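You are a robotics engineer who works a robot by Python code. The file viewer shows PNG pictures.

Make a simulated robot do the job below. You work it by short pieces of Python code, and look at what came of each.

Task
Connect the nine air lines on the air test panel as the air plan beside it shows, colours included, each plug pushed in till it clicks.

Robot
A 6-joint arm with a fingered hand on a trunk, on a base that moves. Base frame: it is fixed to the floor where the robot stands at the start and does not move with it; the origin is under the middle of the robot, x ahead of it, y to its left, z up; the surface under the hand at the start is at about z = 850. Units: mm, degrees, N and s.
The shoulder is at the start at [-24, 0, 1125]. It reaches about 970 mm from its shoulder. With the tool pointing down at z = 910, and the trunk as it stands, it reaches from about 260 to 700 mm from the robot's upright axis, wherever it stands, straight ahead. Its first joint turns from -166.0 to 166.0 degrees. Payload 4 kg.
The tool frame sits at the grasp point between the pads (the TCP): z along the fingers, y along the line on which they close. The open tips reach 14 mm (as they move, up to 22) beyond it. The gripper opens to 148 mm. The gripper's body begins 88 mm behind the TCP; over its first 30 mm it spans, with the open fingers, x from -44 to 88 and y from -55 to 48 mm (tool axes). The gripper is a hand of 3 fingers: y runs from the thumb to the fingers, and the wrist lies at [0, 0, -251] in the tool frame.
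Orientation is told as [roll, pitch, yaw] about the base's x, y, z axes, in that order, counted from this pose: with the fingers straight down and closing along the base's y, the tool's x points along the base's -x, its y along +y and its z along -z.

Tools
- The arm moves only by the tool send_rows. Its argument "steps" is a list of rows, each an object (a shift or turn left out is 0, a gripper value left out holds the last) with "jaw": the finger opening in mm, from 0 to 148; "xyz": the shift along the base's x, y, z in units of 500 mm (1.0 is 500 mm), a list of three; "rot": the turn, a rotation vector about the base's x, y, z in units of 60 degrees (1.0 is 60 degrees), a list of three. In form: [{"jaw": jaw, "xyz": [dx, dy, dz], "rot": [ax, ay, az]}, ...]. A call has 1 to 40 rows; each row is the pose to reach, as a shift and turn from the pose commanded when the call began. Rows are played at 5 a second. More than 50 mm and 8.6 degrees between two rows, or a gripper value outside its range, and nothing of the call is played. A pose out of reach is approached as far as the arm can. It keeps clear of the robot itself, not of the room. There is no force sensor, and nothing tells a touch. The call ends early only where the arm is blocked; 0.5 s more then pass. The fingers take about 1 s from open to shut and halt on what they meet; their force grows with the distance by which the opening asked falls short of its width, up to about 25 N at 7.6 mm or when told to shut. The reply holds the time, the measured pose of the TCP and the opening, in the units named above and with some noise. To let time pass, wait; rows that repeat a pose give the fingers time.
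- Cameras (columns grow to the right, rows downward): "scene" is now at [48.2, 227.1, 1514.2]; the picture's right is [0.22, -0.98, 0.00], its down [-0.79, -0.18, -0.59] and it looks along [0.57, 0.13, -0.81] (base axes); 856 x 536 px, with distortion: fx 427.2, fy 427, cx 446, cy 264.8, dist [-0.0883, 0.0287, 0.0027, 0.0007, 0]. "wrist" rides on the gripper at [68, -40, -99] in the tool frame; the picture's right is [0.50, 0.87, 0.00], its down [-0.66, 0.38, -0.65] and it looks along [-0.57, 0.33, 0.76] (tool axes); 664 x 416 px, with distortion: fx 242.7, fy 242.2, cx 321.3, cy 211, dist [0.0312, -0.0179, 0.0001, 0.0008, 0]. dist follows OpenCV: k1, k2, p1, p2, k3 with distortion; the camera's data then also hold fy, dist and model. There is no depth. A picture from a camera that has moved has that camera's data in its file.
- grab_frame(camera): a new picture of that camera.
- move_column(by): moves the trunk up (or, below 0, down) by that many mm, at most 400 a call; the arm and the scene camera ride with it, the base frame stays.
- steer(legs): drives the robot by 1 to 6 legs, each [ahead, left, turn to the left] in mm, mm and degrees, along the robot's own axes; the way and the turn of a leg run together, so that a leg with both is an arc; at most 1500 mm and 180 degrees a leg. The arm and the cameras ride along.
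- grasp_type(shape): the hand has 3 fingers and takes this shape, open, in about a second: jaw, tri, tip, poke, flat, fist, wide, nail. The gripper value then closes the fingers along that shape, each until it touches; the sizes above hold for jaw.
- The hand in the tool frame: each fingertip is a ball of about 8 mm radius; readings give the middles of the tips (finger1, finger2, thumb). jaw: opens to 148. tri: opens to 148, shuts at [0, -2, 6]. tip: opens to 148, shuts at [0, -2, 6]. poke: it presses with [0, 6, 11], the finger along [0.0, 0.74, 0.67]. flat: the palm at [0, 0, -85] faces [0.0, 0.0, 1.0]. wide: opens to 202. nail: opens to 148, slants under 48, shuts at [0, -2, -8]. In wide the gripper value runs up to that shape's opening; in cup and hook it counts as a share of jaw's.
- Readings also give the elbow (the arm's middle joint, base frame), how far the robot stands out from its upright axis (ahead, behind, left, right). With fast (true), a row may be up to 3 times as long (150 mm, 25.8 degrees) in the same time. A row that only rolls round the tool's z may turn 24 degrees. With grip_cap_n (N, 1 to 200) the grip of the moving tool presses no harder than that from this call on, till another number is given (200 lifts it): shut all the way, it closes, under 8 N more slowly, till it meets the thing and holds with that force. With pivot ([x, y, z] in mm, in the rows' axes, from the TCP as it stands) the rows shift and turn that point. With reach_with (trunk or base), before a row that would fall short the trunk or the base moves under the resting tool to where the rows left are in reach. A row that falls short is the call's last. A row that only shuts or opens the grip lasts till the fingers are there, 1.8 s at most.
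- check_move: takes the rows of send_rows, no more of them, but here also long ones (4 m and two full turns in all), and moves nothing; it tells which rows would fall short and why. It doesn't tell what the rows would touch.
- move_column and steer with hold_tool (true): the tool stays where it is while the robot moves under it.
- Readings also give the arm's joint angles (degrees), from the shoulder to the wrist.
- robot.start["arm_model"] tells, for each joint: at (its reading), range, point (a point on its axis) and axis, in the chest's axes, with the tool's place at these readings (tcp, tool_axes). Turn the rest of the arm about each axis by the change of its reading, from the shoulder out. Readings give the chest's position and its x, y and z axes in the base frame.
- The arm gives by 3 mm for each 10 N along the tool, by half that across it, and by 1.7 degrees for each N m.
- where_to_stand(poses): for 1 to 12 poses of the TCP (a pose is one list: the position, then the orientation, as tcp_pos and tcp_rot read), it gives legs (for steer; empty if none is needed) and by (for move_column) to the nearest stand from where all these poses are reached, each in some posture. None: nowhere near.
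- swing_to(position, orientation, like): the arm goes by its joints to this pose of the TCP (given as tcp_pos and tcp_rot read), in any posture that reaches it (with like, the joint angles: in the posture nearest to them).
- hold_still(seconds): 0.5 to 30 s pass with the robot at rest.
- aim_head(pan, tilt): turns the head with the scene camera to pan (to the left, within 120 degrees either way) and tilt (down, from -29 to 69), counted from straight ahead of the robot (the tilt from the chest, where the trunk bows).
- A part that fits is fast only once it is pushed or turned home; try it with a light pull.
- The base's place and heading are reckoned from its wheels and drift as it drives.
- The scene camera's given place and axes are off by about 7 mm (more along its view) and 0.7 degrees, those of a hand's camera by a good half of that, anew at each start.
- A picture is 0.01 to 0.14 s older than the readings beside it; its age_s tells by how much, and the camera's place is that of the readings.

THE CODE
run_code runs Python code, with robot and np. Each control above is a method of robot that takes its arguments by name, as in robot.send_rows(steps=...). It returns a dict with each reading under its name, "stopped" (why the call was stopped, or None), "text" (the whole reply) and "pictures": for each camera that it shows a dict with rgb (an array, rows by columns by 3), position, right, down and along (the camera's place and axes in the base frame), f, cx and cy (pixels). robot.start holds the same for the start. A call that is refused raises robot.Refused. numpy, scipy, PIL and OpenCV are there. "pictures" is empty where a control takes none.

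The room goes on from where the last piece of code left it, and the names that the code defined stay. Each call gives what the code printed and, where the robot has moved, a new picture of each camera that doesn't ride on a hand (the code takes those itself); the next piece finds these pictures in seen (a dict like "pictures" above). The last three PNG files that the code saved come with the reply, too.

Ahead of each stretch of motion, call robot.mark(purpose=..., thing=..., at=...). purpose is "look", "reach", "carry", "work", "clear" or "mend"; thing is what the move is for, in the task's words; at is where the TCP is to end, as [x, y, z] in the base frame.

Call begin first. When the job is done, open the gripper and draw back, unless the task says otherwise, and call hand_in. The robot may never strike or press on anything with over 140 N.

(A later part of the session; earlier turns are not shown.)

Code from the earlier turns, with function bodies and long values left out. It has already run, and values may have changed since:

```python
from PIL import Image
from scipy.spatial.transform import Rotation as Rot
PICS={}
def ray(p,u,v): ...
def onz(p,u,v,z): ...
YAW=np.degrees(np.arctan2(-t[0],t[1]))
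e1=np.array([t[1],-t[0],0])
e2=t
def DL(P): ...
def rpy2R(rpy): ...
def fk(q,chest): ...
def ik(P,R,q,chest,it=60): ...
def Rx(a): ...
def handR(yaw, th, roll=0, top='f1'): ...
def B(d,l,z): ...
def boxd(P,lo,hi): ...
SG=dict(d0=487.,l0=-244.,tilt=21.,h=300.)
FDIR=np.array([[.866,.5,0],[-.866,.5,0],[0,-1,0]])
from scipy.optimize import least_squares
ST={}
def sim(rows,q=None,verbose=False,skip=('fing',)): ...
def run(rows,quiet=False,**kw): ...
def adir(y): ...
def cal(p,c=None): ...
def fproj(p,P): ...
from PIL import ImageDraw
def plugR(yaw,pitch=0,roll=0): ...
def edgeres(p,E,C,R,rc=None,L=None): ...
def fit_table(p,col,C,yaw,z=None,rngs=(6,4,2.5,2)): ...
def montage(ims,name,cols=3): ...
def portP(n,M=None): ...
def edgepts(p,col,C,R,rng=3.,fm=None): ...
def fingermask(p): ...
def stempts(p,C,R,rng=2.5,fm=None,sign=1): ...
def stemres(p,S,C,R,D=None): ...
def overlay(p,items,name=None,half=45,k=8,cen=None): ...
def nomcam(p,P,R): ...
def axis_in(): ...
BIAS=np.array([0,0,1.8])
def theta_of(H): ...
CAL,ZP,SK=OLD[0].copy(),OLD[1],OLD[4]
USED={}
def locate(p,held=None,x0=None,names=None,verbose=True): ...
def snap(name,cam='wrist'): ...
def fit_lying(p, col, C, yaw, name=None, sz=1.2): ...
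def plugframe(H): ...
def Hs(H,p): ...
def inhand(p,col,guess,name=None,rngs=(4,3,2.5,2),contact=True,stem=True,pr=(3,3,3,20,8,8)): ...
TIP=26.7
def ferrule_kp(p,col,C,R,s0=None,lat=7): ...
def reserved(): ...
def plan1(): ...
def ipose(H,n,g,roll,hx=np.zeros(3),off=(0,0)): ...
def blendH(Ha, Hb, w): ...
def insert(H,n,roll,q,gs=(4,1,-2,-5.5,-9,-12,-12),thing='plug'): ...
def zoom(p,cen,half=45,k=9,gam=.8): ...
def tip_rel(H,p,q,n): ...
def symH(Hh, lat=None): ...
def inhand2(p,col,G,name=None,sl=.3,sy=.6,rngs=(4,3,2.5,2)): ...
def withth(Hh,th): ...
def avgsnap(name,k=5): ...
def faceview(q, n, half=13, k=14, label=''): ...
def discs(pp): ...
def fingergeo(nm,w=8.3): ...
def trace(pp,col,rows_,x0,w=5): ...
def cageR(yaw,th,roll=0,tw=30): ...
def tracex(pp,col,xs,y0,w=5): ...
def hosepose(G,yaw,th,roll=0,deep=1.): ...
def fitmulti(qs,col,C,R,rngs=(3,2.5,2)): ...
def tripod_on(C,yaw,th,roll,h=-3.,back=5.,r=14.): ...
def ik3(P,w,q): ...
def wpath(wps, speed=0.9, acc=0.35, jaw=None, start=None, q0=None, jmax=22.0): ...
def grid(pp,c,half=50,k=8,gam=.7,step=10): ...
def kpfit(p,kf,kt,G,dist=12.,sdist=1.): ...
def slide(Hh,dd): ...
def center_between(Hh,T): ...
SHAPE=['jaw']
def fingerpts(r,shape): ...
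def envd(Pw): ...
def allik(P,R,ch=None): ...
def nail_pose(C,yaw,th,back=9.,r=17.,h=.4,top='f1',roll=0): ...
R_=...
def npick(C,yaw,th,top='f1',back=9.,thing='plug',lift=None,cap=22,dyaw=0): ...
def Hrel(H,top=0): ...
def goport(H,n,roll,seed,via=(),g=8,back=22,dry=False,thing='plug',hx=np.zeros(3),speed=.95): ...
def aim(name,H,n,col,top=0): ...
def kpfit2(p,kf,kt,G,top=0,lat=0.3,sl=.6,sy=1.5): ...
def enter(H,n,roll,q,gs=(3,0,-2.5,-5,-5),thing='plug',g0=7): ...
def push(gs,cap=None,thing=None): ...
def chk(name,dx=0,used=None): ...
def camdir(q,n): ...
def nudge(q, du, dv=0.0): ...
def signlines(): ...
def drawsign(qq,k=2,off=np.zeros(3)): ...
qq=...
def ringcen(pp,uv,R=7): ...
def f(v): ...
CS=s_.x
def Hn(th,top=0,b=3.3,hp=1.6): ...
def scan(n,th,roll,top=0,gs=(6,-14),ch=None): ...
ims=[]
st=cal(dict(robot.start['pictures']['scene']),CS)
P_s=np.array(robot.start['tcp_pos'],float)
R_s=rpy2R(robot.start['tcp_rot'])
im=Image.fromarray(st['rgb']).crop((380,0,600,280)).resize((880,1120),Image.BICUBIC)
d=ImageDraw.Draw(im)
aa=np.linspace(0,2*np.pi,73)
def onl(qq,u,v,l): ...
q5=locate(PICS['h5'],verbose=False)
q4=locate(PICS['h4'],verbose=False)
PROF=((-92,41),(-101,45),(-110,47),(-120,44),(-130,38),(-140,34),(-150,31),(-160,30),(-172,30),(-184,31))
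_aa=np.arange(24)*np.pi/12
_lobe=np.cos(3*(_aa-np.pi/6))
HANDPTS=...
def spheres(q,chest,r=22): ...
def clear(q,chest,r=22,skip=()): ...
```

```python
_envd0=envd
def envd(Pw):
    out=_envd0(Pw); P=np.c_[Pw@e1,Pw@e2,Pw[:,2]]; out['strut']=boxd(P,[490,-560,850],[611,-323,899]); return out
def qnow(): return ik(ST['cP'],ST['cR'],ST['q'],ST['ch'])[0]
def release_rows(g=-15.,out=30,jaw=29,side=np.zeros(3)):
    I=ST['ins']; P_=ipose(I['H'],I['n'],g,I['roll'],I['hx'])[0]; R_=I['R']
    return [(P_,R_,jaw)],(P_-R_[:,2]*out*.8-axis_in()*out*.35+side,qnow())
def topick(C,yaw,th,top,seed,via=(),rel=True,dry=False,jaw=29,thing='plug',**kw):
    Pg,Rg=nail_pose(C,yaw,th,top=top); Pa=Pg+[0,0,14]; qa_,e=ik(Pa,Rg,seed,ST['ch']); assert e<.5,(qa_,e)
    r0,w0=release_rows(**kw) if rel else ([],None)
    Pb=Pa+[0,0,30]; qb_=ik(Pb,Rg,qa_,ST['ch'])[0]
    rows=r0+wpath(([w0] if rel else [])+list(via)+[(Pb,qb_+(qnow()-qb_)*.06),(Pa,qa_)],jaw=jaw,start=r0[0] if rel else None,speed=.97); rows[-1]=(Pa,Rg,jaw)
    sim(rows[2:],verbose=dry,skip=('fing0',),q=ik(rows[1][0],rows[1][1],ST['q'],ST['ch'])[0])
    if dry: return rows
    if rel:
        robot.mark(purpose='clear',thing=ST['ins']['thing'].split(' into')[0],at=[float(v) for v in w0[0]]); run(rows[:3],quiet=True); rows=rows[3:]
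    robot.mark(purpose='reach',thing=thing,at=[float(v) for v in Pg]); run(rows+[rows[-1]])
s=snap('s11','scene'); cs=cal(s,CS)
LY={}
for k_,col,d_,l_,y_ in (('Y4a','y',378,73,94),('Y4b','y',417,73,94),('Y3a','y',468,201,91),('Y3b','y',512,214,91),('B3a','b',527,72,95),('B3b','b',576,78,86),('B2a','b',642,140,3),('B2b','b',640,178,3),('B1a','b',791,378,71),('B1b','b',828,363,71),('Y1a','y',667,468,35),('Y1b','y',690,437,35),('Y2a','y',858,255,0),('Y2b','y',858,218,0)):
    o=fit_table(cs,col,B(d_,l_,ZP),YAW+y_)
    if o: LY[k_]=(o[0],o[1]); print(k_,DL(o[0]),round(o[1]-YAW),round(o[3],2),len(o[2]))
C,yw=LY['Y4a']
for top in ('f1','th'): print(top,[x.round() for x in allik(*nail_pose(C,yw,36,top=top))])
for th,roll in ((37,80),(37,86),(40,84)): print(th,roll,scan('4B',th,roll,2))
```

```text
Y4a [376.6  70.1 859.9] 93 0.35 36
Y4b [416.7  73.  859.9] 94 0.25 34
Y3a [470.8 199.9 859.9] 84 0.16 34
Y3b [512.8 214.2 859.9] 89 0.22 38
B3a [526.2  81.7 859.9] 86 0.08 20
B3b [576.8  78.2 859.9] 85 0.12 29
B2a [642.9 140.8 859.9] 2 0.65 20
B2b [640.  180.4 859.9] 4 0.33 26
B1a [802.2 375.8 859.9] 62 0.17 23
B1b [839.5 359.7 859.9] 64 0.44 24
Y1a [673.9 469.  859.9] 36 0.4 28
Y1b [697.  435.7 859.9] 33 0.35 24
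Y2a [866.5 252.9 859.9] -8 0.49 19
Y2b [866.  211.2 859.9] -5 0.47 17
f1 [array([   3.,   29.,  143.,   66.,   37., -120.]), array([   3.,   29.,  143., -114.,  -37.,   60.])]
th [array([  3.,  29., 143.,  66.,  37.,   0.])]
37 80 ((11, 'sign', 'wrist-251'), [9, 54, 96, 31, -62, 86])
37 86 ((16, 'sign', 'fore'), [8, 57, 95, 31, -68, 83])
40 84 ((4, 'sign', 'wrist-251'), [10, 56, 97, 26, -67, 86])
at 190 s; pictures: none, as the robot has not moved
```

```python
def topick(C,yaw,th,top,seed,via=(),rel=True,dry=False,jaw=29,thing='plug',behind=16,**kw):
    Pg,Rg=nail_pose(C,yaw,th,top=top); Pa=Pg+[0,0,14]-adir(yaw)*behind; qa_,e=ik(Pa,Rg,seed,ST['ch']); assert e<.5,(qa_,e)
    r0,w0=release_rows(**kw) if rel else ([],None)
    Pb=Pa+[0,0,30]-adir(yaw)*behind*.4; qb_=ik(Pb,Rg,qa_,ST['ch'])[0]
    rows=r0+wpath(([w0] if rel else [])+list(via)+[(Pb,qb_+(qnow()-qb_)*.06),(Pa,qa_)],jaw=jaw,start=r0[0] if rel else None,speed=.97); rows[-1]=(Pa,Rg,jaw)
    sim(rows[2:],verbose=dry,skip=('fing0',),q=ik(rows[1][0],rows[1][1],ST['q'],ST['ch'])[0])
    if dry: return rows
    if rel:
        robot.mark(purpose='clear',thing=ST['ins']['thing'].split(' into')[0],at=[float(v) for v in w0[0]]); run(rows[:3],quiet=True); rows=rows[3:]
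    robot.mark(purpose='reach',thing=thing,at=[float(v) for v in Pg]); run(rows+[rows[-1]])
C,yw=LY['Y4b']
rows=topick(C,yw,36,'th',[3,29,135,66,37,0],via=[(B(600,-85,985),None)],dry=True)
```

```text
0 [ 694.4 -136.8  945.2] [ -0.3  30.5 125.8  -3.2 -42.6 155.8] 0.0 6 (40, 'plugs', 'fing1a')
1 [ 668.  -125.3  959.9] [ -1.6  24.6 129.9   0.6 -36.7 146.4] 0.0 9 (67, 'plugs', 'fing1t')
2 [ 648.9 -114.8  970.6] [ -3.   20.  132.    4.6 -30.4 136.3] 0.0 10 (88, 'table', 'fing2b')
3 [ 630.7 -103.9  978.8] [ -4.2  16.  133.4   8.8 -23.8 125.9] 0.0 10 (92, 'sign', 'fing4a')
4 [611.3 -91.9 984.1] [ -5.2  12.4 134.5  13.  -17.2 115.2] 0.0 11 (100, 'sign', 'fing4a')
5 [588.6 -78.  984.4] [ -5.8   9.3 135.8  17.  -10.6 104.9] 0.0 10 (110, 'table', 'fing2b')
6 [564.6 -62.3 980.5] [ -6.2   7.1 136.9  20.4  -4.1  95.6] 0.0 9 (111, 'table', 'fing2b')
7 [540.7 -45.8 974.4] [ -6.4   5.6 137.8  23.7   2.4  86.7] 0.0 9 (109, 'table', 'fing2b')
8 [517.3 -29.1 966.7] [ -6.2   5.  138.4  27.3   8.7  77.4] 0.0 9 (105, 'table', 'fing1b')
9 [494.6 -12.3 957.7] [ -5.7   5.3 138.7  30.7  15.   68.5] 0.0 9 (99, 'table', 'fing1b')
10 [472.9   4.2 947.7] [ -4.9   6.5 138.8  34.   21.   59.8] 0.0 9 (91, 'table', 'fing1b')
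11 [452.5  20.3 936.5] [ -3.8   8.8 138.7  37.5  26.8  50.8] 0.0 9 (81, 'table', 'fing1b')
12 [434.   35.8 923.7] [ -2.2  12.4 138.3  41.4  32.3  41.4] 0.0 9 (68, 'table', 'fing1b')
13 [419.7  50.1 907.5] [ -0.2  17.7 137.7  46.3  37.3  30.4] 0.0 11 (49, 'table', 'fing1a')
14 [417.6  57.6 887.2] [  1.8  23.6 136.7  52.6  39.8  18.8] 0.0 12 (27, 'table', 'fing1a')
15 [417.5  59.8 870.8] [  3.1  27.7 136.1  57.1  40.5  12. ] 0.0 7 (10, 'table', 'fing1b')
rows 16 end q [  3.1  27.7 136.1  57.1  40.5  12. ] max dq 12 max err 0.0 clear (10, 'table', 'fing1b', 15)
at 190 s; pictures: none, as the robot has not moved
```

```python
def release(g=-15.,out=30,jaw=29,side=np.zeros(3),back=.35,go=True):
    I=ST['ins']; P_=ipose(I['H'],I['n'],g,I['roll'],I['hx'])[0]; R_=I['R']; v=-R_[:,2]*out*.8-axis_in()*out*back+side
    rows=[(P_,R_,jaw),(P_+v*.35,R_,jaw),(P_+v,R_,jaw)]
    if not go: return rows
    robot.mark(purpose='clear',thing=I['thing'].split(' into')[0]+' at '+I['thing'].split('into ')[-1],at=[float(x) for x in rows[-1][0]]); run(rows,quiet=True); USED[I['n']]=1.
def topick(C,yaw,th,top,seed,via=(),dry=False,jaw=29,thing='plug',behind=16,start=None,up=14):
    Pg,Rg=nail_pose(C,yaw,th,top=top); Pa=Pg+[0,0,up]-adir(yaw)*behind; qa_,e=ik(Pa,Rg,seed,ST['ch']); assert e<.5,(qa_,e)
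    Pb=Pa+[0,0,30]-adir(yaw)*behind*.4; qb_=ik(Pb,Rg,qa_,ST['ch'])[0]
    rows=wpath(list(via)+[(Pb,qb_+(qnow()-qb_)*.06),(Pa,qa_)],jaw=jaw,start=start,speed=.97,acc=.45); rows[-1]=(Pa,Rg,jaw)
    res=sim(rows,verbose=dry==2,skip=('fing0','fing1','fing2'))
    if dry: return rows
    robot.mark(purpose='reach',thing=thing,at=[float(v) for v in Pg]); run(rows+[rows[-1]])
release()
topick(C,yw,36,'th',[3,29,135,66,37,0],via=[(B(600,-85,985),None)],thing='yellow line plug')
p=snap('y4a'); o=fit_lying(p,'y',C,yw,'c.png',sz=.6); print(ST['tips'].ravel())
Image.fromarray(p['rgb']).resize((1328,832),Image.BICUBIC).save('w.png')
```

```text
rows 16 end q [  3.   27.4 136.1  56.9  40.6  12.4] max dq 13 max err 0.1 clear (19, 'table', 'fing3a', 15)
t 195.0 tcp [415.8  61.6 873.1] err [-1.6  1.8  2.3] rot err 0.23 open 29.2 q [  2.7  27.1 136.3  57.1  40.5  12.2]
plug [418.4  68.8 859.6] yaw 93.7 edges 113 34 False rms 0.28
[ 18.9  10.3  -7.9 -19.3  11.4  -8.3   0.1 -22.6  -7.8]
at 195 s; pictures: scene, c.png, w.png
```

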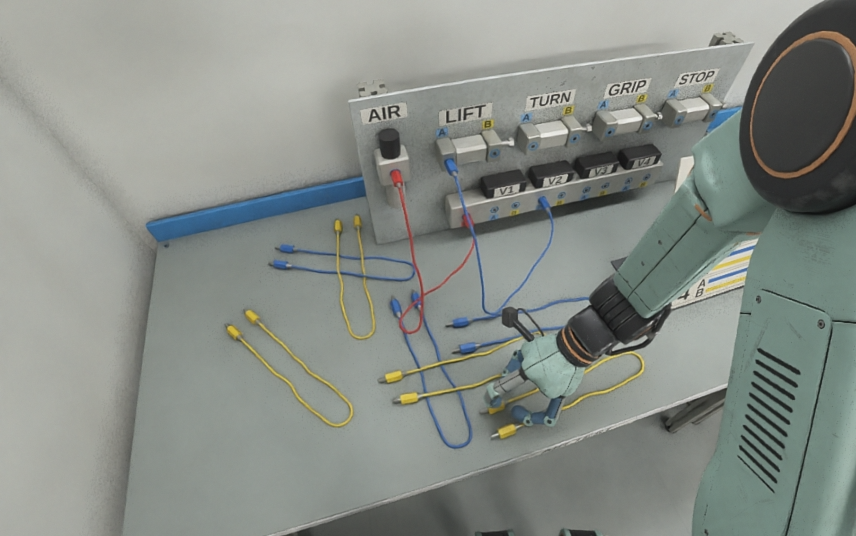

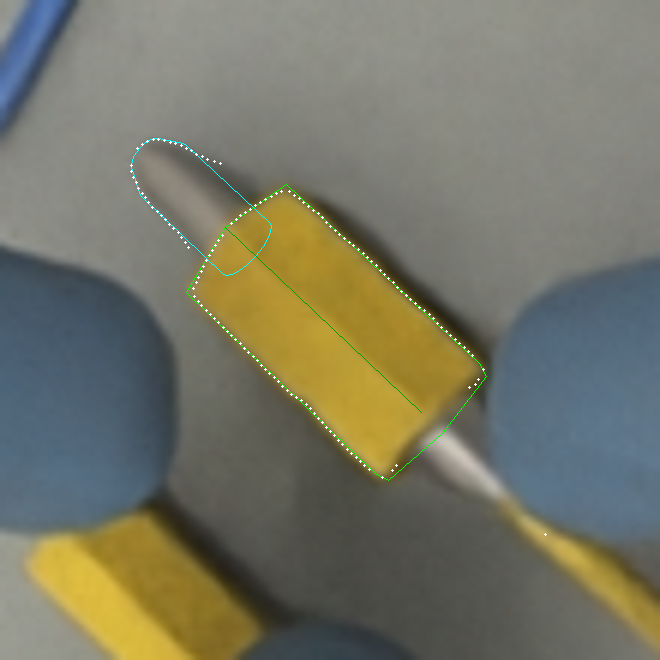

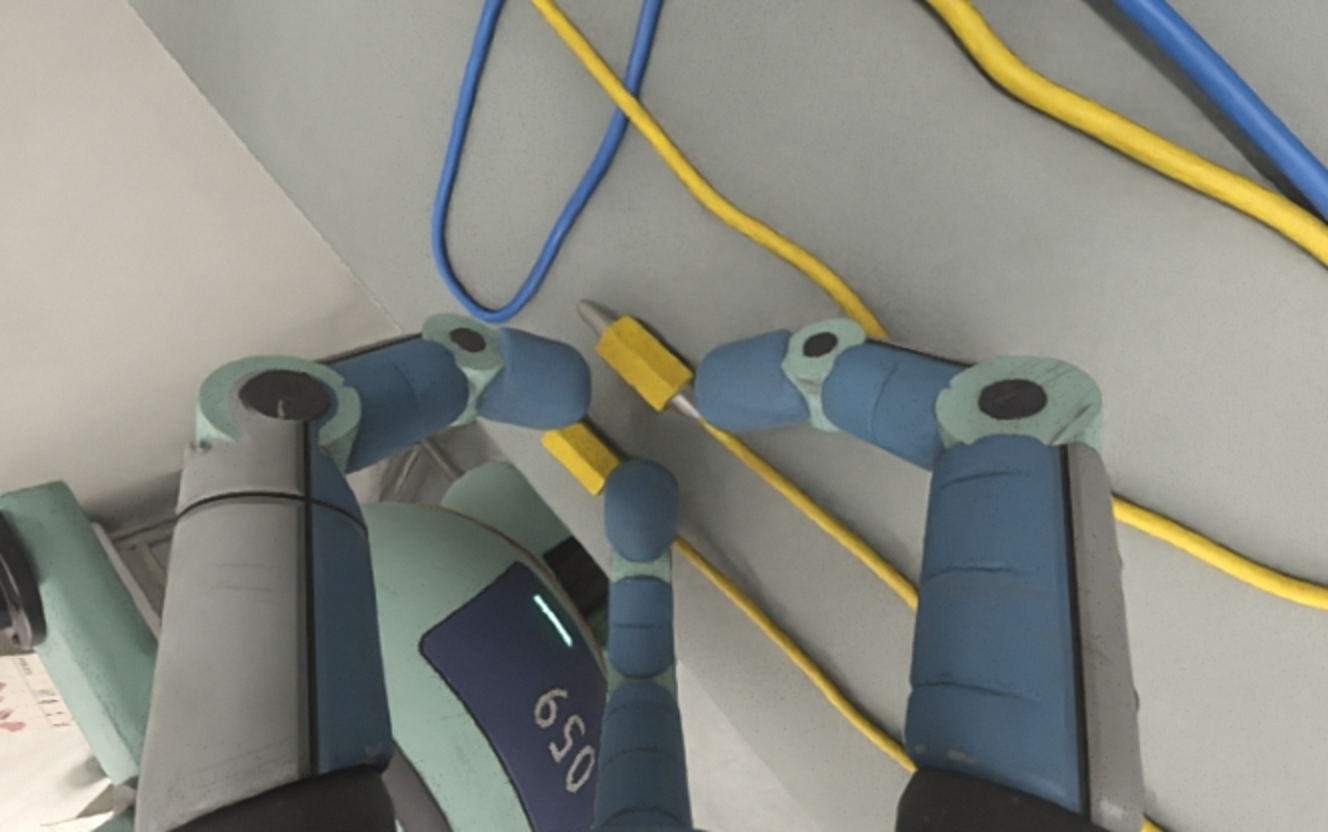

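```python
def npick(C,yaw,th,top='f1',back=9.,thing='plug',asked=0,behind=16,dyaw=0):
    Pg,Rg=nail_pose(C,yaw+dyaw,th,back=back,top=top); j=ST['jaw']; a=adir(yaw)
    robot.mark(purpose='reach',thing=thing,at=[float(v) for v in Pg])
    app=[(Pg-a*behind*.85+[0,0,5],Rg,j),(Pg-a*behind*.3+[0,0,3.5],Rg,j),(Pg+[0,0,2],Rg,j)] if behind>6 else [(Pg+[0,0,6],Rg,j),(Pg+[0,0,1.5],Rg,j)]
    run(app+[(Pg+[0,0,0],Rg,j),(Pg+[0,0,-1.2],Rg,asked),(Pg+[0,0,-1.6],Rg,asked),(Pg+[0,0,-1.6],Rg,asked),(Pg+[0,0,-1.6],Rg,asked)],grip_cap_n=8); print('closed',ST['tips'].ravel())
    return Pg,Rg,(Rg.T@(C-BIAS-Pg),Rg.T@plugR(yaw))
def nlift(Pg,Rg,v,cap=20,thing='plug',at=None):
    j=ST['jaw']; robot.mark(purpose='carry',thing=thing,at=[float(x) for x in (Pg+v if at is None else at)])
    run([(Pg+[0,0,3],Rg,j),(Pg+v*.4+[0,0,3],Rg,j),(Pg+v*.85,Rg,j),(Pg+v,Rg,j),(Pg+v,Rg,j)],grip_cap_n=cap); print('lifted',ST['tips'].ravel())
C,yw=o[0],o[1]
Pg,Rg,H0=npick(C,yw,36,'th',asked=8,thing='yellow line plug')
p3=snap('y4b'); Ha,sd,im1=inhand(p3,'y',H0,None,contact=False,pr=(3,2,.5,5,1,4)); print(Hrel(H0,2),'\n',Hrel(Ha,2),Hs(Ha,p3))
im1.save('c.png')
```

```text
t 197.1 tcp [417.   71.4 857.7] err [-1.2 -0.2  2.8] rot err 0.45 open 12.5 q [  0.8  29.5 136.5  60.7  38.5   9.7]
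closed [ 11.2   6.2  -7.4 -14.8   7.5  -7.6   0.1 -11.6  -9. ]
c [-1.5  0.  -2.7] yaw 0.0 th 36.0 tip [20.1  0.  13. ] 
 c [-3.   1.8 -4.2] yaw 2.3 th 35.7 tip [18.7  2.9 11.4] ('theta 35.7 tips', array([ -5. , -12.8,   0.4,  -5.2,  13.2,   0.5,   8.9,  -2.6,  12.4]), 'open', 12.5)
at 197 s; pictures: scene, c.png
```

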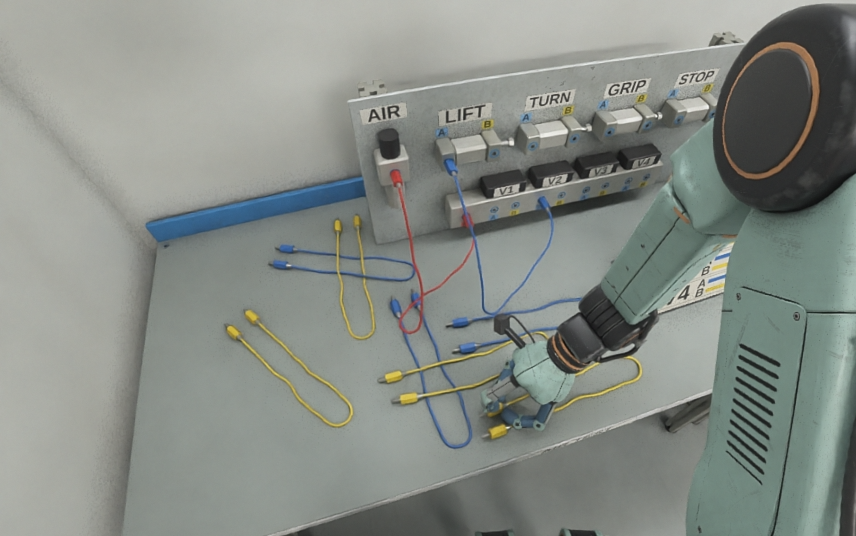

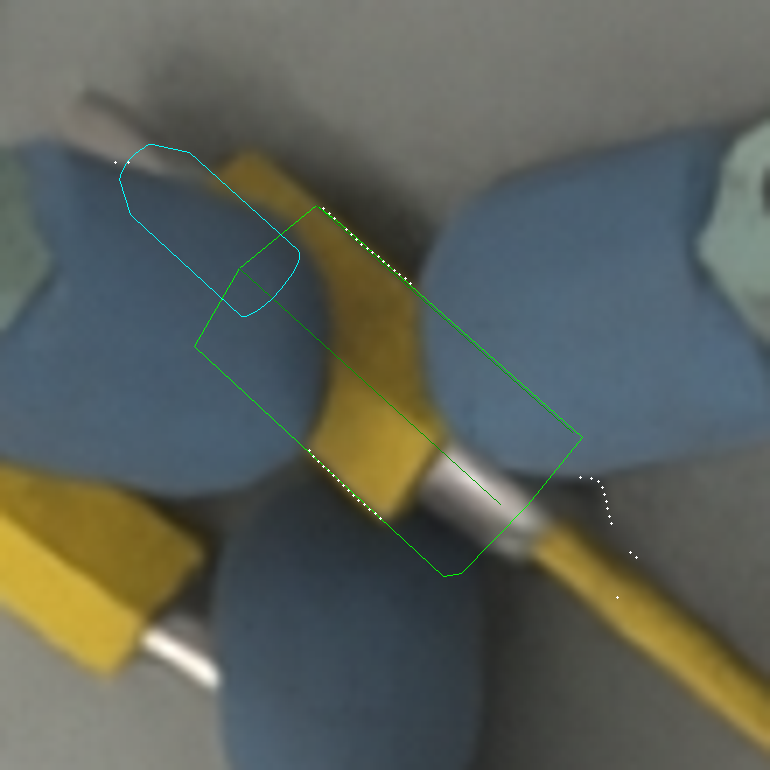

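```python
def hose_kp(p,col,c,R,fm=None):
    # where the coloured hose begins behind the ferrule, searched widely along the plug's axis
    q=nomcam(p,np.zeros(3),np.eye(3)); return ferrule_kp(q,col,c,R)
def inhand3(p,col,G,top=0,dx=(0,),ths=None,rolls=(0,30),stem=False,name=None,sl=.7,sy=2.5):
    # many starts; keeps the one whose outline and hose start agree best with the picture
    q=nomcam(p,np.zeros(3),np.eye(3)); fm=fingermask(q).astype('f4'); L=np.cross(FDIR[top],[0,0,1.]); T=p['tips']; pin=[i for i in range(3) if i!=top]
    mid=(T[pin[0]]+T[pin[1]])/2; th0=theta_of(G); best=[]
    F=plugframe(G); s0=(mid-G[0])@F[:,0]; piv=G[0]+F[:,0]*s0
    for th in (ths or (th0,)):
      for d_ in dx:
        for r0 in rolls:
            Rg_=Rot.from_rotvec(F[:,1]*np.radians(th-th0)).as_matrix()@F; c0=piv-Rg_[:,0]*(s0-d_)
            def pose(v): return c0+Rg_@v[:3],Rg_@Rot.from_rotvec(np.radians([0,v[4],v[5]])).as_matrix()@Rx(v[3])
            x=np.array([0,0,0,r0,0,0.])
            for rng in (4,3,2.2):
                c,r_=pose(x); E=edgepts(q,col,c,r_,rng,fm); kp=ferrule_kp(q,col,c,r_); a_=fproj(q,c+r_[:,0]*SK)[0]; ok=np.linalg.norm(kp-a_)<8
                S=stempts(q,c,r_,rng,fm) if stem else np.zeros((0,2))
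                def f(v):
                    c,r_=pose(v); pc=c+r_[:,0]*((mid-c)@r_[:,0])
                    return np.concatenate([edgeres(q,E,c,r_)/.8 if len(E) else [],stemres(q,S,c,r_)/1.2 if len(S) else [],ok*(fproj(q,c+r_[:,0]*SK)[0]-kp)/.25,v/[5,3,3,25,10,8],np.repeat([(pc-mid)@L/sl/3,np.degrees(r_[:,0]@L)/sy/3],9)])
                x=least_squares(f,x,loss='soft_l1',f_scale=.8).x
            c,r_=pose(x); E=edgepts(q,col,c,r_,2,fm); e=edgeres(q,E,c,r_) if len(E) else np.zeros(0); dk=np.linalg.norm(fproj(q,c+r_[:,0]*SK)[0]-kp)
            best.append((np.exp(-e**2/.6).sum()+15*np.exp(-dk**2/1.5),c,r_,E,S,kp))
    best.sort(key=lambda t:-t[0]); sc,c,r_,E,S,kp=best[0]
    im=overlay(q,[(c,r_,E,S,kp[None])],name,half=50,k=7,cen=np.array([322,190])); print('fit',Hrel((c,r_),top),'tips',((T-c)@plugframe((c,r_))).ravel().round(1),'score',[round(b[0]) for b in best[:4]])
    return (c,r_),im
Ha,im1=inhand3(p3,'y',H0,2,dx=(0,3,6),rolls=(0,),name='c.png')
```

```text
fit c [ 2.8  2.1 -0.7] yaw 1.2 th 34.3 tip [24.9  2.6 14.4] tips [-11.5 -13.1   0.3 -12.2  13.    0.1   2.5  -2.4  11.8] score [63, 63, 46]
at 197 s; pictures: c.png
```

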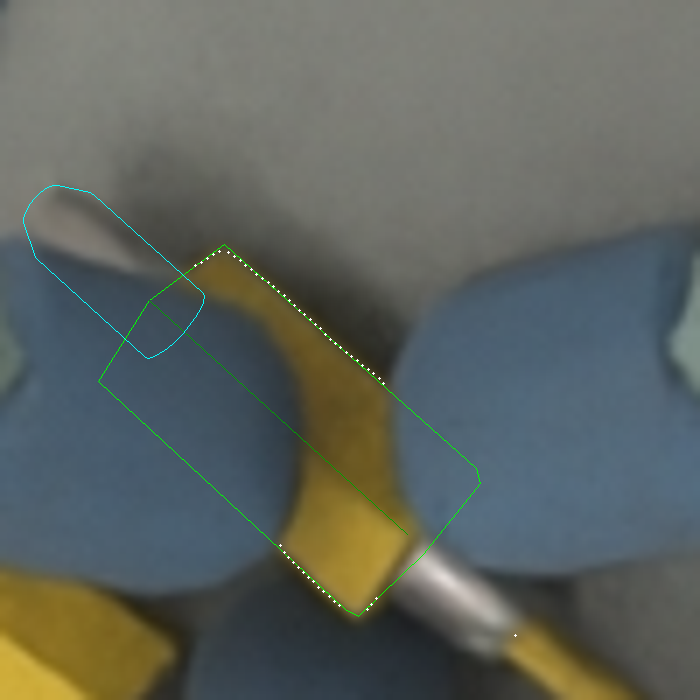

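```python
nlift(Pg,Rg,B(6,0,26),cap=16,thing='yellow line plug to V4 B',at=portP('4B')-axis_in()*45)
p4=snap('y4c'); Hb,im2=inhand3(p4,'y',Ha,2,ths=(35,42,50),dx=(0,2),rolls=(0,30)); montage([im1,im2],'c.png')
```

```text
t 198.5 tcp [423.6  74.7 884.7] err [-0.6  3.1  2.2] rot err 0.29 open 9.5 q [  0.5  25.1 136.3  56.9  40.9  15.4]
lifted [ 11.6   4.5  -7.6 -14.4   5.9  -8.4   0.1  -9.4  -9.9]
fit c [2.8 3.4 2.3] yaw 5.5 th 41.4 tip [22.7  5.9 19.9] tips [-13.4 -13.9   1.4 -12.5  12.1   3.3  -3.5  -4.3  13.2] score [54, 54, 53, 52]
at 199 s; pictures: scene, c.png
```

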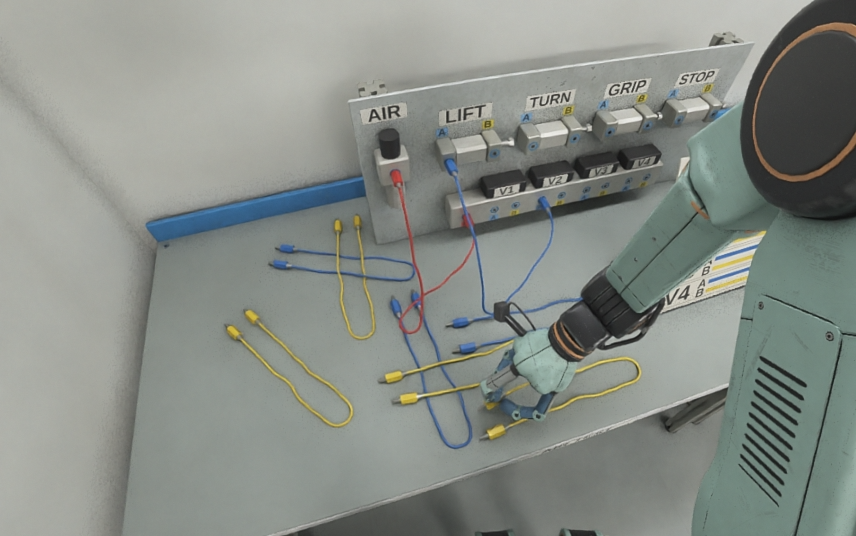

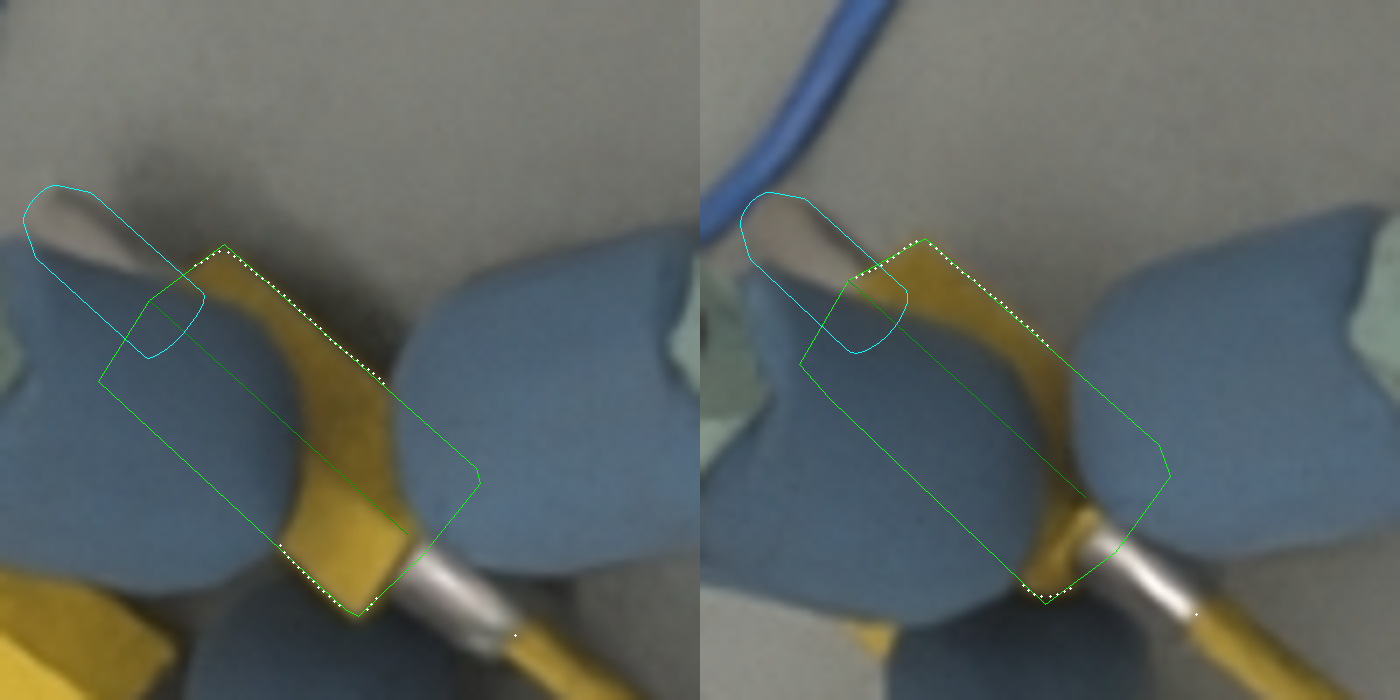

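```python
def wristview(sp,half=75,k=6):
    c=cal(sp,CS); ch=sp.get('ch',ST['ch']); p_,R_,pts,axs=fk(sp['q'],ch); W=p_+R_@[0,0,-251]
    cen=fproj(c,W)[0]; im,(x0,y0)=zoom(c,cen,half=half,k=k,gam=.55); d=ImageDraw.Draw(im); T=lambda X:[tuple((u-[x0,y0]+.5)*k) for u in fproj(c,X)]
    a5=axs[4]; u=np.cross(a5,R_[:,2]); aa=np.linspace(0,2*np.pi,49)
    for s_,col in ((-55,(255,0,0)),(55,(0,255,0))): d.line(T(W+a5*s_+38*(np.outer(np.cos(aa),u)+np.outer(np.sin(aa),R_[:,2]))),fill=col)
    d.line(T([W-a5*55,W+a5*55]),fill=(255,255,0)); d.line(T([W,p_]),fill=(0,255,255)); d.line(T([W,pts[3]]),fill=(255,0,255))
    print('view.a5',round(float((W-c['position'])@a5/np.linalg.norm(W-c['position'])),2)); return im
s=snap('s12','scene'); s['ch']=ST['ch']
ims=[wristview(s),wristview(PICS['s10']),wristview(PICS['s11']),wristview(PICS['s9'])]
montage(ims,'c.png',cols=2)
qq=allik(*ipose(Hn(38,2),'4B',6,84))[0]; p_,R_,pts,axs=fk(qq,ST['ch']); print(qq,DL(p_+R_@[0,0,-251]),DL(axs[4]),DL(axs[3]))
```

```text
view.a5 0.07
view.a5 -0.09
view.a5 -0.35
Traceback (most recent call last):
  File "code157", line 10, in <module>
    ims=[wristview(s),wristview(PICS['s10']),wristview(PICS['s11']),wristview(PICS['s9'])]
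                                                                    ~~~~~~~~~^^^^^^^^^^^^
  File "code157", line 3, in wristview
    c=cal(sp,CS); ch=sp.get('ch',ST['ch']); p_,R_,pts,axs=fk(sp['q'],ch); W=p_+R_@[0,0,-251]
                                                             ~~^^^^^
KeyError: 'q'
at 199 s; pictures: none, as the robot has not moved
```

```python
ims=[wristview(s),wristview(PICS['s10']),wristview(PICS['s11'])]
montage([i.resize((640,640)) for i in ims],'c.png',cols=3)
qq=allik(*ipose(Hn(38,2),'4B',6,84))[0]; p_,R_,pts,axs=fk(qq,ST['ch']); print(qq,DL(p_+R_@[0,0,-251]),DL(axs[4]),DL(axs[3]))
```

```text
view.a5 0.07
view.a5 -0.09
view.a5 -0.35
[  8.6  56.   95.9  29.4 -66.5  84.7] [ 567.7 -194.4  947.4] [0.8 0.6 0.2] [ 0.3 -0.2 -0.9]
at 199 s; pictures: c.png
```

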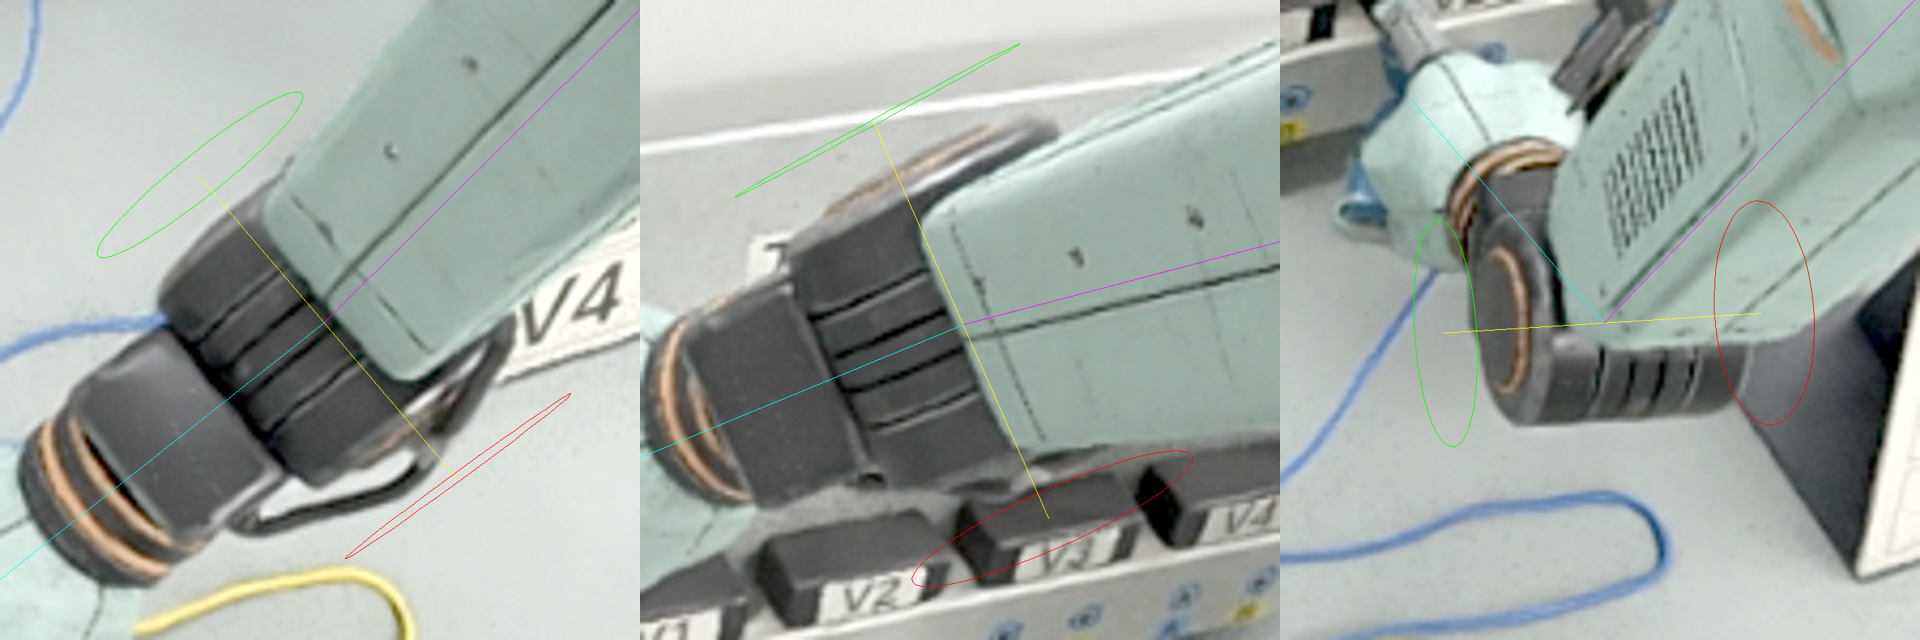

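```python
def spheres(q,chest,r=22):
    p,R,pts,axs=fk(q,chest); S=[np.c_[p+HANDPTS[:,:3]@R.T,HANDPTS[:,3]]]; nm=['hand%d'%z for z in HANDPTS[:,2]]; L=[]
    W=p+R@[0,0,-251]; a5=axs[4]; t=R[:,2]; u=np.cross(a5,t)
    def add(X,rad,n): L.append(np.r_[X,rad]); nm.append(n)
    add(W,38,'wrist')
    for s_ in (-35,-12,12,35):
        for a in np.arange(12)*np.pi/6: add(W+a5*s_+28*(np.cos(a)*u+np.sin(a)*t),9,'wrist')
    for z in (42,56):
        add(W+t*z,33,'wrist6')
        for s1 in (-1,1):
            for s2 in (-1,1): add(W+t*z+a5*s1*25+u*s2*25,11,'wrist6')
    for X in (W-a5*48,W-a5*47+t*22,W-a5*40+t*45,W-a5*44-axs[3]*25): add(X,7,'cable')
    add(p+R@[73,-42,-106],18,'cam'); add(p+R@[52,-30,-128],12,'cam2')
    for k,f in enumerate(FDIR):
        for i,(rr,z,rad) in enumerate(fingerpts(r,SHAPE[0])): add(p+R@(f*rr+[0,0,z]),rad,'fing%d%s'%(i,'abt'[k]))
    for s_ in np.linspace(0.1,1,10): add(pts[4]*(1-s_)+pts[3]*s_,44+24*s_,'fore')
    for s_ in np.linspace(0,1,7): add(pts[2]*(1-s_)+pts[1]*s_,80,'upper')
    return np.vstack(S+[np.array(L)]),np.array(nm)
for th,roll in ((38,84),(41,78),(41,84),(44,84),(44,90)): print(th,roll,scan('4B',th,roll,2),scan('4A',th+6,roll-6,2)[0])
n='4B'; ro=84; H=Hb
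def wq(P,yaw,th,roll,top,seed):
    q,e=ik(P,handR(YAW+yaw,th,roll,top),seed,ST['ch']); assert e<.5,(q,e); return q
via=[(B(470,30,945),None),(B(560,-85,990),wq(B(560,-85,990),5,33,18,'th',[0,20,120,35,-20,100])),(B(665,-215,990),wq(B(665,-215,990),0,38,52,'th',[0,30,110,35,-40,100])),(B(682,-330,955),wq(B(682,-330,955),0,39,78,'th',[5,45,100,30,-60,90]))]
print([v[1] for v in via])
rows=goport(H,n,ro,[9,55,96,28,-66,85],via=via,dry=True,back=6,g=7)
```

```text
38 84 ((14, 'sign', 'cable'), [9, 56, 96, 29, -67, 85]) (20, 'table', 'fing4b')
41 78 ((-3, 'sign', 'cable'), [10, 53, 98, 25, -61, 90]) (6, 'sign', 'cable')
41 84 ((4, 'sign', 'cable'), [10, 56, 97, 25, -67, 87]) (12, 'sign', 'cable')
44 84 ((-5, 'sign', 'wrist'), [11, 56, 98, 20, -67, 89]) (3, 'sign', 'cable')
44 90 ((-2, 'sign', 'wrist'), [11, 58, 97, 20, -73, 85]) (8, 'sign', 'cable')
[None, array([ -6.2,   5.7, 139.6,  34.3, -11.6, 122.7]), array([ -4.7,  26.2, 123.1,  44.7, -43.2,  96.7]), array([  4.9,  45.4, 112.2,  30.7, -67.5,  90.6])]
0 [427.9  69.1 889.5] [ -0.1  23.1 136.5  55.7  39.4  19.3] 0.0 4 (33, 'table', 'fing1a')
1 [435.4  63.2 902.7] [ -1.7  18.8 137.7  54.2  35.9  26.3] 0.0 7 (47, 'table', 'fing1b')
2 [445.8  54.  918.5] [ -3.4  13.8 139.   52.3  31.3  35.8] 0.0 9 (64, 'table', 'fing1b')
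3 [456.4  43.8 931.8] [ -4.8  10.  140.   50.4  26.8  44.9] 0.0 9 (77, 'table', 'fing1b')
4 [467.2  32.9 942.6] [ -5.9   7.1 140.7  48.5  22.3  54. ] 0.0 9 (88, 'table', 'fing1b')
5 [477.4  22.  951.1] [ -6.8   5.2 141.1  46.6  18.2  63.1] 0.0 9 (96, 'table', 'fing1b')
6 [486.3  11.6 958.4] [ -7.3   3.9 141.4  44.8  14.7  72.2] 0.0 9 (102, 'table', 'fing1b')
7 [494.6   1.2 964.8] [ -7.6   2.9 141.6  42.9  11.5  81.4] 0.0 9 (108, 'table', 'fing1b')
8 [502.9  -9.6 970.8] [ -7.7   2.3 141.6  41.    8.4  90.3] 0.0 9 (113, 'table', 'fing1b')
9 [511.8 -21.4 976.3] [ -7.7   2.  141.6  39.4   5.2  98.9] 0.0 9 (118, 'table', 'fing1b')
10 [521.6 -34.7 981.4] [ -7.5   2.  141.5  38.3   1.6 106.8] 0.0 8 (122, 'table', 'fing2b')
11 [533.7 -50.8 986. ] [ -7.1   2.6 141.1  36.2  -2.6 115.1] 0.0 8 (125, 'table', 'fing2b')
12 [551.3 -73.8 989.6] [ -6.5   4.4 140.2  34.6  -8.6 121.8] 0.0 7 (125, 'sign', 'cam')
13 [ 579.6 -106.5  990. ] [ -5.9   8.8 137.6  35.4 -17.2 120.3] 0.0 9 (99, 'sign', 'fing4a')
14 [ 608.5 -135.4  990. ] [ -5.7  13.5 133.9  38.4 -24.4 113.7] 0.0 7 (74, 'sign', 'fing4a')
15 [ 633.5 -162.4  990. ] [ -5.7  18.1 129.9  41.4 -30.9 106.6] 0.0 7 (58, 'sign', 'fing4a')
16 [ 653.9 -190.   990. ] [ -5.4  22.6 126.   43.9 -37.4 100.3] 0.0 6 (49, 'sign', 'fing5a')
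17 [ 666.4 -220.8  989.8] [ -4.5  27.  122.6  44.7 -44.5  96.2] 0.0 7 (39, 'sign', 'fing5a')
18 [ 671.3 -250.1  984.5] [ -2.8  31.7 120.4  42.4 -52.1  94. ] 0.0 8 (36, 'sign', 'fing5a')
19 [ 674.6 -279.2  974.9] [ -0.4  37.  118.1  38.3 -59.5  92.2] 0.0 7 (32, 'sign', 'hand-110')
20 [ 679.2 -315.8  960.4] [  3.4  43.4 114.2  32.6 -66.4  90.7] 0.0 7 (27, 'sign', 'hand-130')
21 [ 689.  -357.1  944.5] [  7.6  48.8 108.   27.4 -67.9  91.9] 0.0 6 (9, 'strut', 'fing5b')
22 [ 700.1 -386.2  932.5] [ 10.3  53.1 102.2  24.1 -68.2  94.8] 0.0 6 (-3, 'sign', 'wrist6')
23 [ 713.5 -392.9  929.7] [ 10.4  55.   98.6  23.7 -67.5  95. ] 0.0 4 (-4, 'sign', 'cable')
rows 24 end q [ 10.4  55.   98.6  23.7 -67.5  95. ] max dq 9 max err 0.0 clear (-4, 'sign', 'cable', 23)
at 199 s; pictures: none, as the robot has not moved
```

```python
def withdir(Hh,th,yaw,top):
    F=np.c_[FDIR[top],np.cross(FDIR[top],[0,0,1.]),[0,0,1.]]; t=Hh[0]+Hh[1][:,0]*TIP
    a=F@np.array([np.cos(np.radians(th))*np.cos(np.radians(yaw)),np.sin(np.radians(yaw)),np.sin(np.radians(th))*np.cos(np.radians(yaw))]); c=t-a*TIP
    return c,plugframe((c,np.c_[a,a,a]))
def scanH(Hh,n,roll,gs=(7,-14),seed=None):
    q=allik(*ipose(Hh,n,gs[0],roll))[0] if seed is None else seed; w=[]
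    for g in gs:
        q,e=ik(*ipose(Hh,n,g,roll),q,ST['ch']); w.append([c for c in clear(q,ST['ch'],r=14.5) if not(c[2].startswith('fing') and c[1] in('manif','cyl','plugs'))][:2])
    return w
for th in (37,38.5):
    for roll in (80,86,92,98): print(th,roll,scanH(withdir(Hb,th,3.5,2),'4B',roll))
H=withdir(Hb,37.5,3.5,2); ro=90
via=[(B(470,30,945),None),(B(560,-85,990),wq(B(560,-85,990),5,33,18,'th',[0,20,120,35,-20,100])),(B(675,-215,985),wq(B(675,-215,985),0,36,56,'th',[0,30,110,35,-40,100])),(B(707,-320,945),wq(B(707,-320,945),0,36,82,'th',[5,45,100,30,-60,90]))]
def goport(H,n,roll,seed,via=(),g=8,back=22,dry=False,thing='plug',hx=np.zeros(3),speed=.95,start=None):
    P1,R1=ipose(H,n,g,roll,hx); q1,e=ik(P1,R1,seed,ST['ch']); assert e<.5,(q1,e)
    Pb=P1-axis_in()*back; qb_=ik(Pb,R1,q1,ST['ch'])[0]
    rows=wpath(list(via)+([(Pb,qb_)] if back else [])+[(P1,q1)],speed=speed,start=start); rows[-1]=(P1,R1,ST['jaw'])
    sim([(a_,b_,13) for a_,b_,_ in rows],verbose=dry==2,skip=('fing0',))
    if dry: return rows
    robot.mark(purpose='carry',thing=thing,at=[float(v) for v in P1]); run(rows+[rows[-1]])
rows=goport(H,n,ro,[9,55,96,28,-66,85],via=via,dry=2,back=0,g=8)
```

```text
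37 80 [[(11, 'sign', 'cable'), (18, 'strut', 'hand-110')], [(21, 'sign', 'fore'), (24, 'table', 'fing4b')]]
37 86 [[(14, 'strut', 'hand-110'), (16, 'sign', 'cable')], [(21, 'table', 'fing4b'), (24, 'sign', 'fore')]]
37 92 [[(9, 'strut', 'hand-110'), (18, 'table', 'fing4b')], [(18, 'table', 'fing4b'), (25, 'sign', 'fore')]]
37 98 [[(6, 'strut', 'hand-120'), (9, 'table', 'wrist')], [(8, 'table', 'wrist'), (13, 'sign', 'wrist6')]]
38.5 80 [[(4, 'sign', 'cable'), (15, 'strut', 'hand-110')], [(16, 'sign', 'fore'), (23, 'table', 'fing4b')]]
38.5 86 [[(10, 'sign', 'cable'), (11, 'strut', 'hand-110')], [(18, 'sign', 'fore'), (20, 'table', 'fing4b')]]
38.5 92 [[(7, 'strut', 'hand-110'), (15, 'sign', 'cable')], [(18, 'table', 'fing4b'), (20, 'sign', 'fore')]]
38.5 98 [[(3, 'strut', 'hand-120'), (10, 'table', 'wrist')], [(9, 'table', 'wrist'), (14, 'sign', 'wrist6')]]
0 [428.   69.  889.6] [ -0.1  23.1 136.5  55.7  39.4  19.3] 0.0 4 (32, 'table', 'fing1a')
1 [435.6  63.1 902.9] [ -1.7  18.7 137.7  54.2  35.9  26.5] 0.0 7 (47, 'table', 'fing1b')
2 [446.1  53.7 918.8] [ -3.4  13.7 139.   52.2  31.2  36. ] 0.0 10 (63, 'table', 'fing1b')
3 [456.8  43.4 932.2] [ -4.8   9.8 140.   50.3  26.6  45.3] 0.0 9 (77, 'table', 'fing1b')
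4 [467.7  32.4 943. ] [ -6.    7.  140.7  48.4  22.1  54.4] 0.0 9 (88, 'table', 'fing1b')
5 [477.9  21.4 951.6] [ -6.8   5.1 141.1  46.5  18.   63.6] 0.0 9 (95, 'table', 'fing1b')
6 [486.7  10.9 958.8] [ -7.3   3.8 141.4  44.6  14.5  72.9] 0.0 9 (102, 'table', 'fing1b')
7 [495.1   0.3 965.3] [ -7.5   2.9 141.5  42.7  11.4  82.1] 0.0 9 (108, 'table', 'fing1b')
8 [503.4 -10.8 971.3] [ -7.6   2.2 141.6  40.9   8.3  91.1] 0.0 9 (113, 'table', 'fing1b')
9 [512.3 -22.9 976.9] [ -7.5   1.9 141.6  39.2   5.   99.8] 0.0 9 (118, 'table', 'fing1b')
10 [522.5 -36.6 982. ] [ -7.3   2.  141.4  38.2   1.4 107.6] 0.0 8 (122, 'table', 'fing2b')
11 [535.1 -53.4 986.6] [ -6.9   2.7 141.   36.   -3.  116.1] 0.0 9 (124, 'table', 'fing2b')
12 [554.3 -78.  989.8] [ -6.4   4.9 140.   34.4  -9.6 122.3] 0.0 7 (122, 'sign', 'cam')
13 [ 582.8 -109.3  989.7] [ -6.1   9.4 137.4  36.3 -18.5 119.3] 0.0 9 (94, 'sign', 'fing4a')
14 [ 610.  -135.6  989. ] [ -6.5  14.1 133.7  40.6 -26.  111.8] 0.0 7 (73, 'sign', 'fing4a')
15 [ 634.1 -159.9  988.1] [ -6.9  18.7 129.7  44.7 -32.7 104.1] 0.0 8 (60, 'sign', 'fing4a')
16 [ 655.3 -184.1  986.9] [ -7.2  23.5 125.3  48.3 -39.3  97.1] 0.0 7 (55, 'sign', 'fing4a')
17 [ 672.8 -210.6  985.3] [ -7.   28.4 120.9  50.3 -46.   91.8] 0.0 7 (54, 'sign', 'fing5a')
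18 [ 685.1 -238.9  979.7] [ -5.8  33.9 117.   49.2 -53.3  88.9] 0.0 7 (51, 'manif', 'fing2t')
19 [ 694.6 -265.9  968.1] [ -4.   39.8 113.2  46.  -60.3  86.7] 0.0 7 (36, 'manif', 'fing2t')
20 [ 703.1 -297.4  953.1] [ -1.2  46.4 108.6  41.2 -67.1  84.9] 0.0 7 (22, 'manif', 'fing2t')
21 [ 709.4 -340.6  940. ] [  3.2  52.5 102.8  35.6 -71.3  84.5] 0.0 6 (15, 'manif', 'fing4t')
22 [ 712.3 -373.7  933.3] [  6.6  56.3  98.2  31.5 -72.9  85.4] 0.0 5 (12, 'manif', 'fing4t')
23 [ 712.8 -390.4  931. ] [  8.4  57.8  96.1  29.4 -73.1  86.4] 0.0 2 (9, 'strut', 'hand-110')
rows 24 end q [  8.4  57.8  96.1  29.4 -73.1  86.4] max dq 10 max err 0.0 clear (9, 'strut', 'hand-110', 23)
at 199 s; pictures: none, as the robot has not moved
```

```python
import inspect
s=snap('s200','scene'); Image.fromarray(s['rgb']).resize((1712,1072),Image.BICUBIC).save('s.png')
p=snap('w200'); Image.fromarray(p['rgb']).resize((1328,832),Image.BICUBIC).save('w.png')
print(LY)
```

```text
{'Y4a': (array([340.4, 175.8, 859.9]), np.float64(110.05691299569253)), 'Y4b': (array([377.9, 190.1, 859.9]), np.float64(110.29094568613593)), 'Y3a': (array([393.1, 327.2, 859.9]), np.float64(100.43685330041139)), 'Y3b': (array([429.2, 353.1, 859.9]), np.float64(105.96383388805485)), 'B3a': (array([480.3, 230. , 859.9]), np.float64(102.45998387315589)), 'B3b': (array([529.7, 241.3, 859.9]), np.float64(101.67022517142252)), 'B2a': (array([575. , 320.3, 859.9]), np.float64(18.366619305730744)), 'B2b': (array([560.8, 357.3, 859.9]), np.float64(20.98842913449282)), 'B1a': (array([659.7, 591.3, 859.9]), np.float64(78.70833019713248)), 'B1b': (array([700. , 586.6, 859.9]), np.float64(81.19009519961693)), 'Y1a': (array([510. , 643.5, 859.9]), np.float64(52.60057912759469)), 'Y1b': (array([541.7, 618.3, 859.9]), np.float64(49.74624528794488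)), 'Y2a': (array([756.7, 492.1, 859.9]), np.float64(9.082304759166952)), 'Y2b': (array([768.2, 452.1, 859.9]), np.float64(11.68259692824159))}
at 199 s; pictures: s.png, w.png
```

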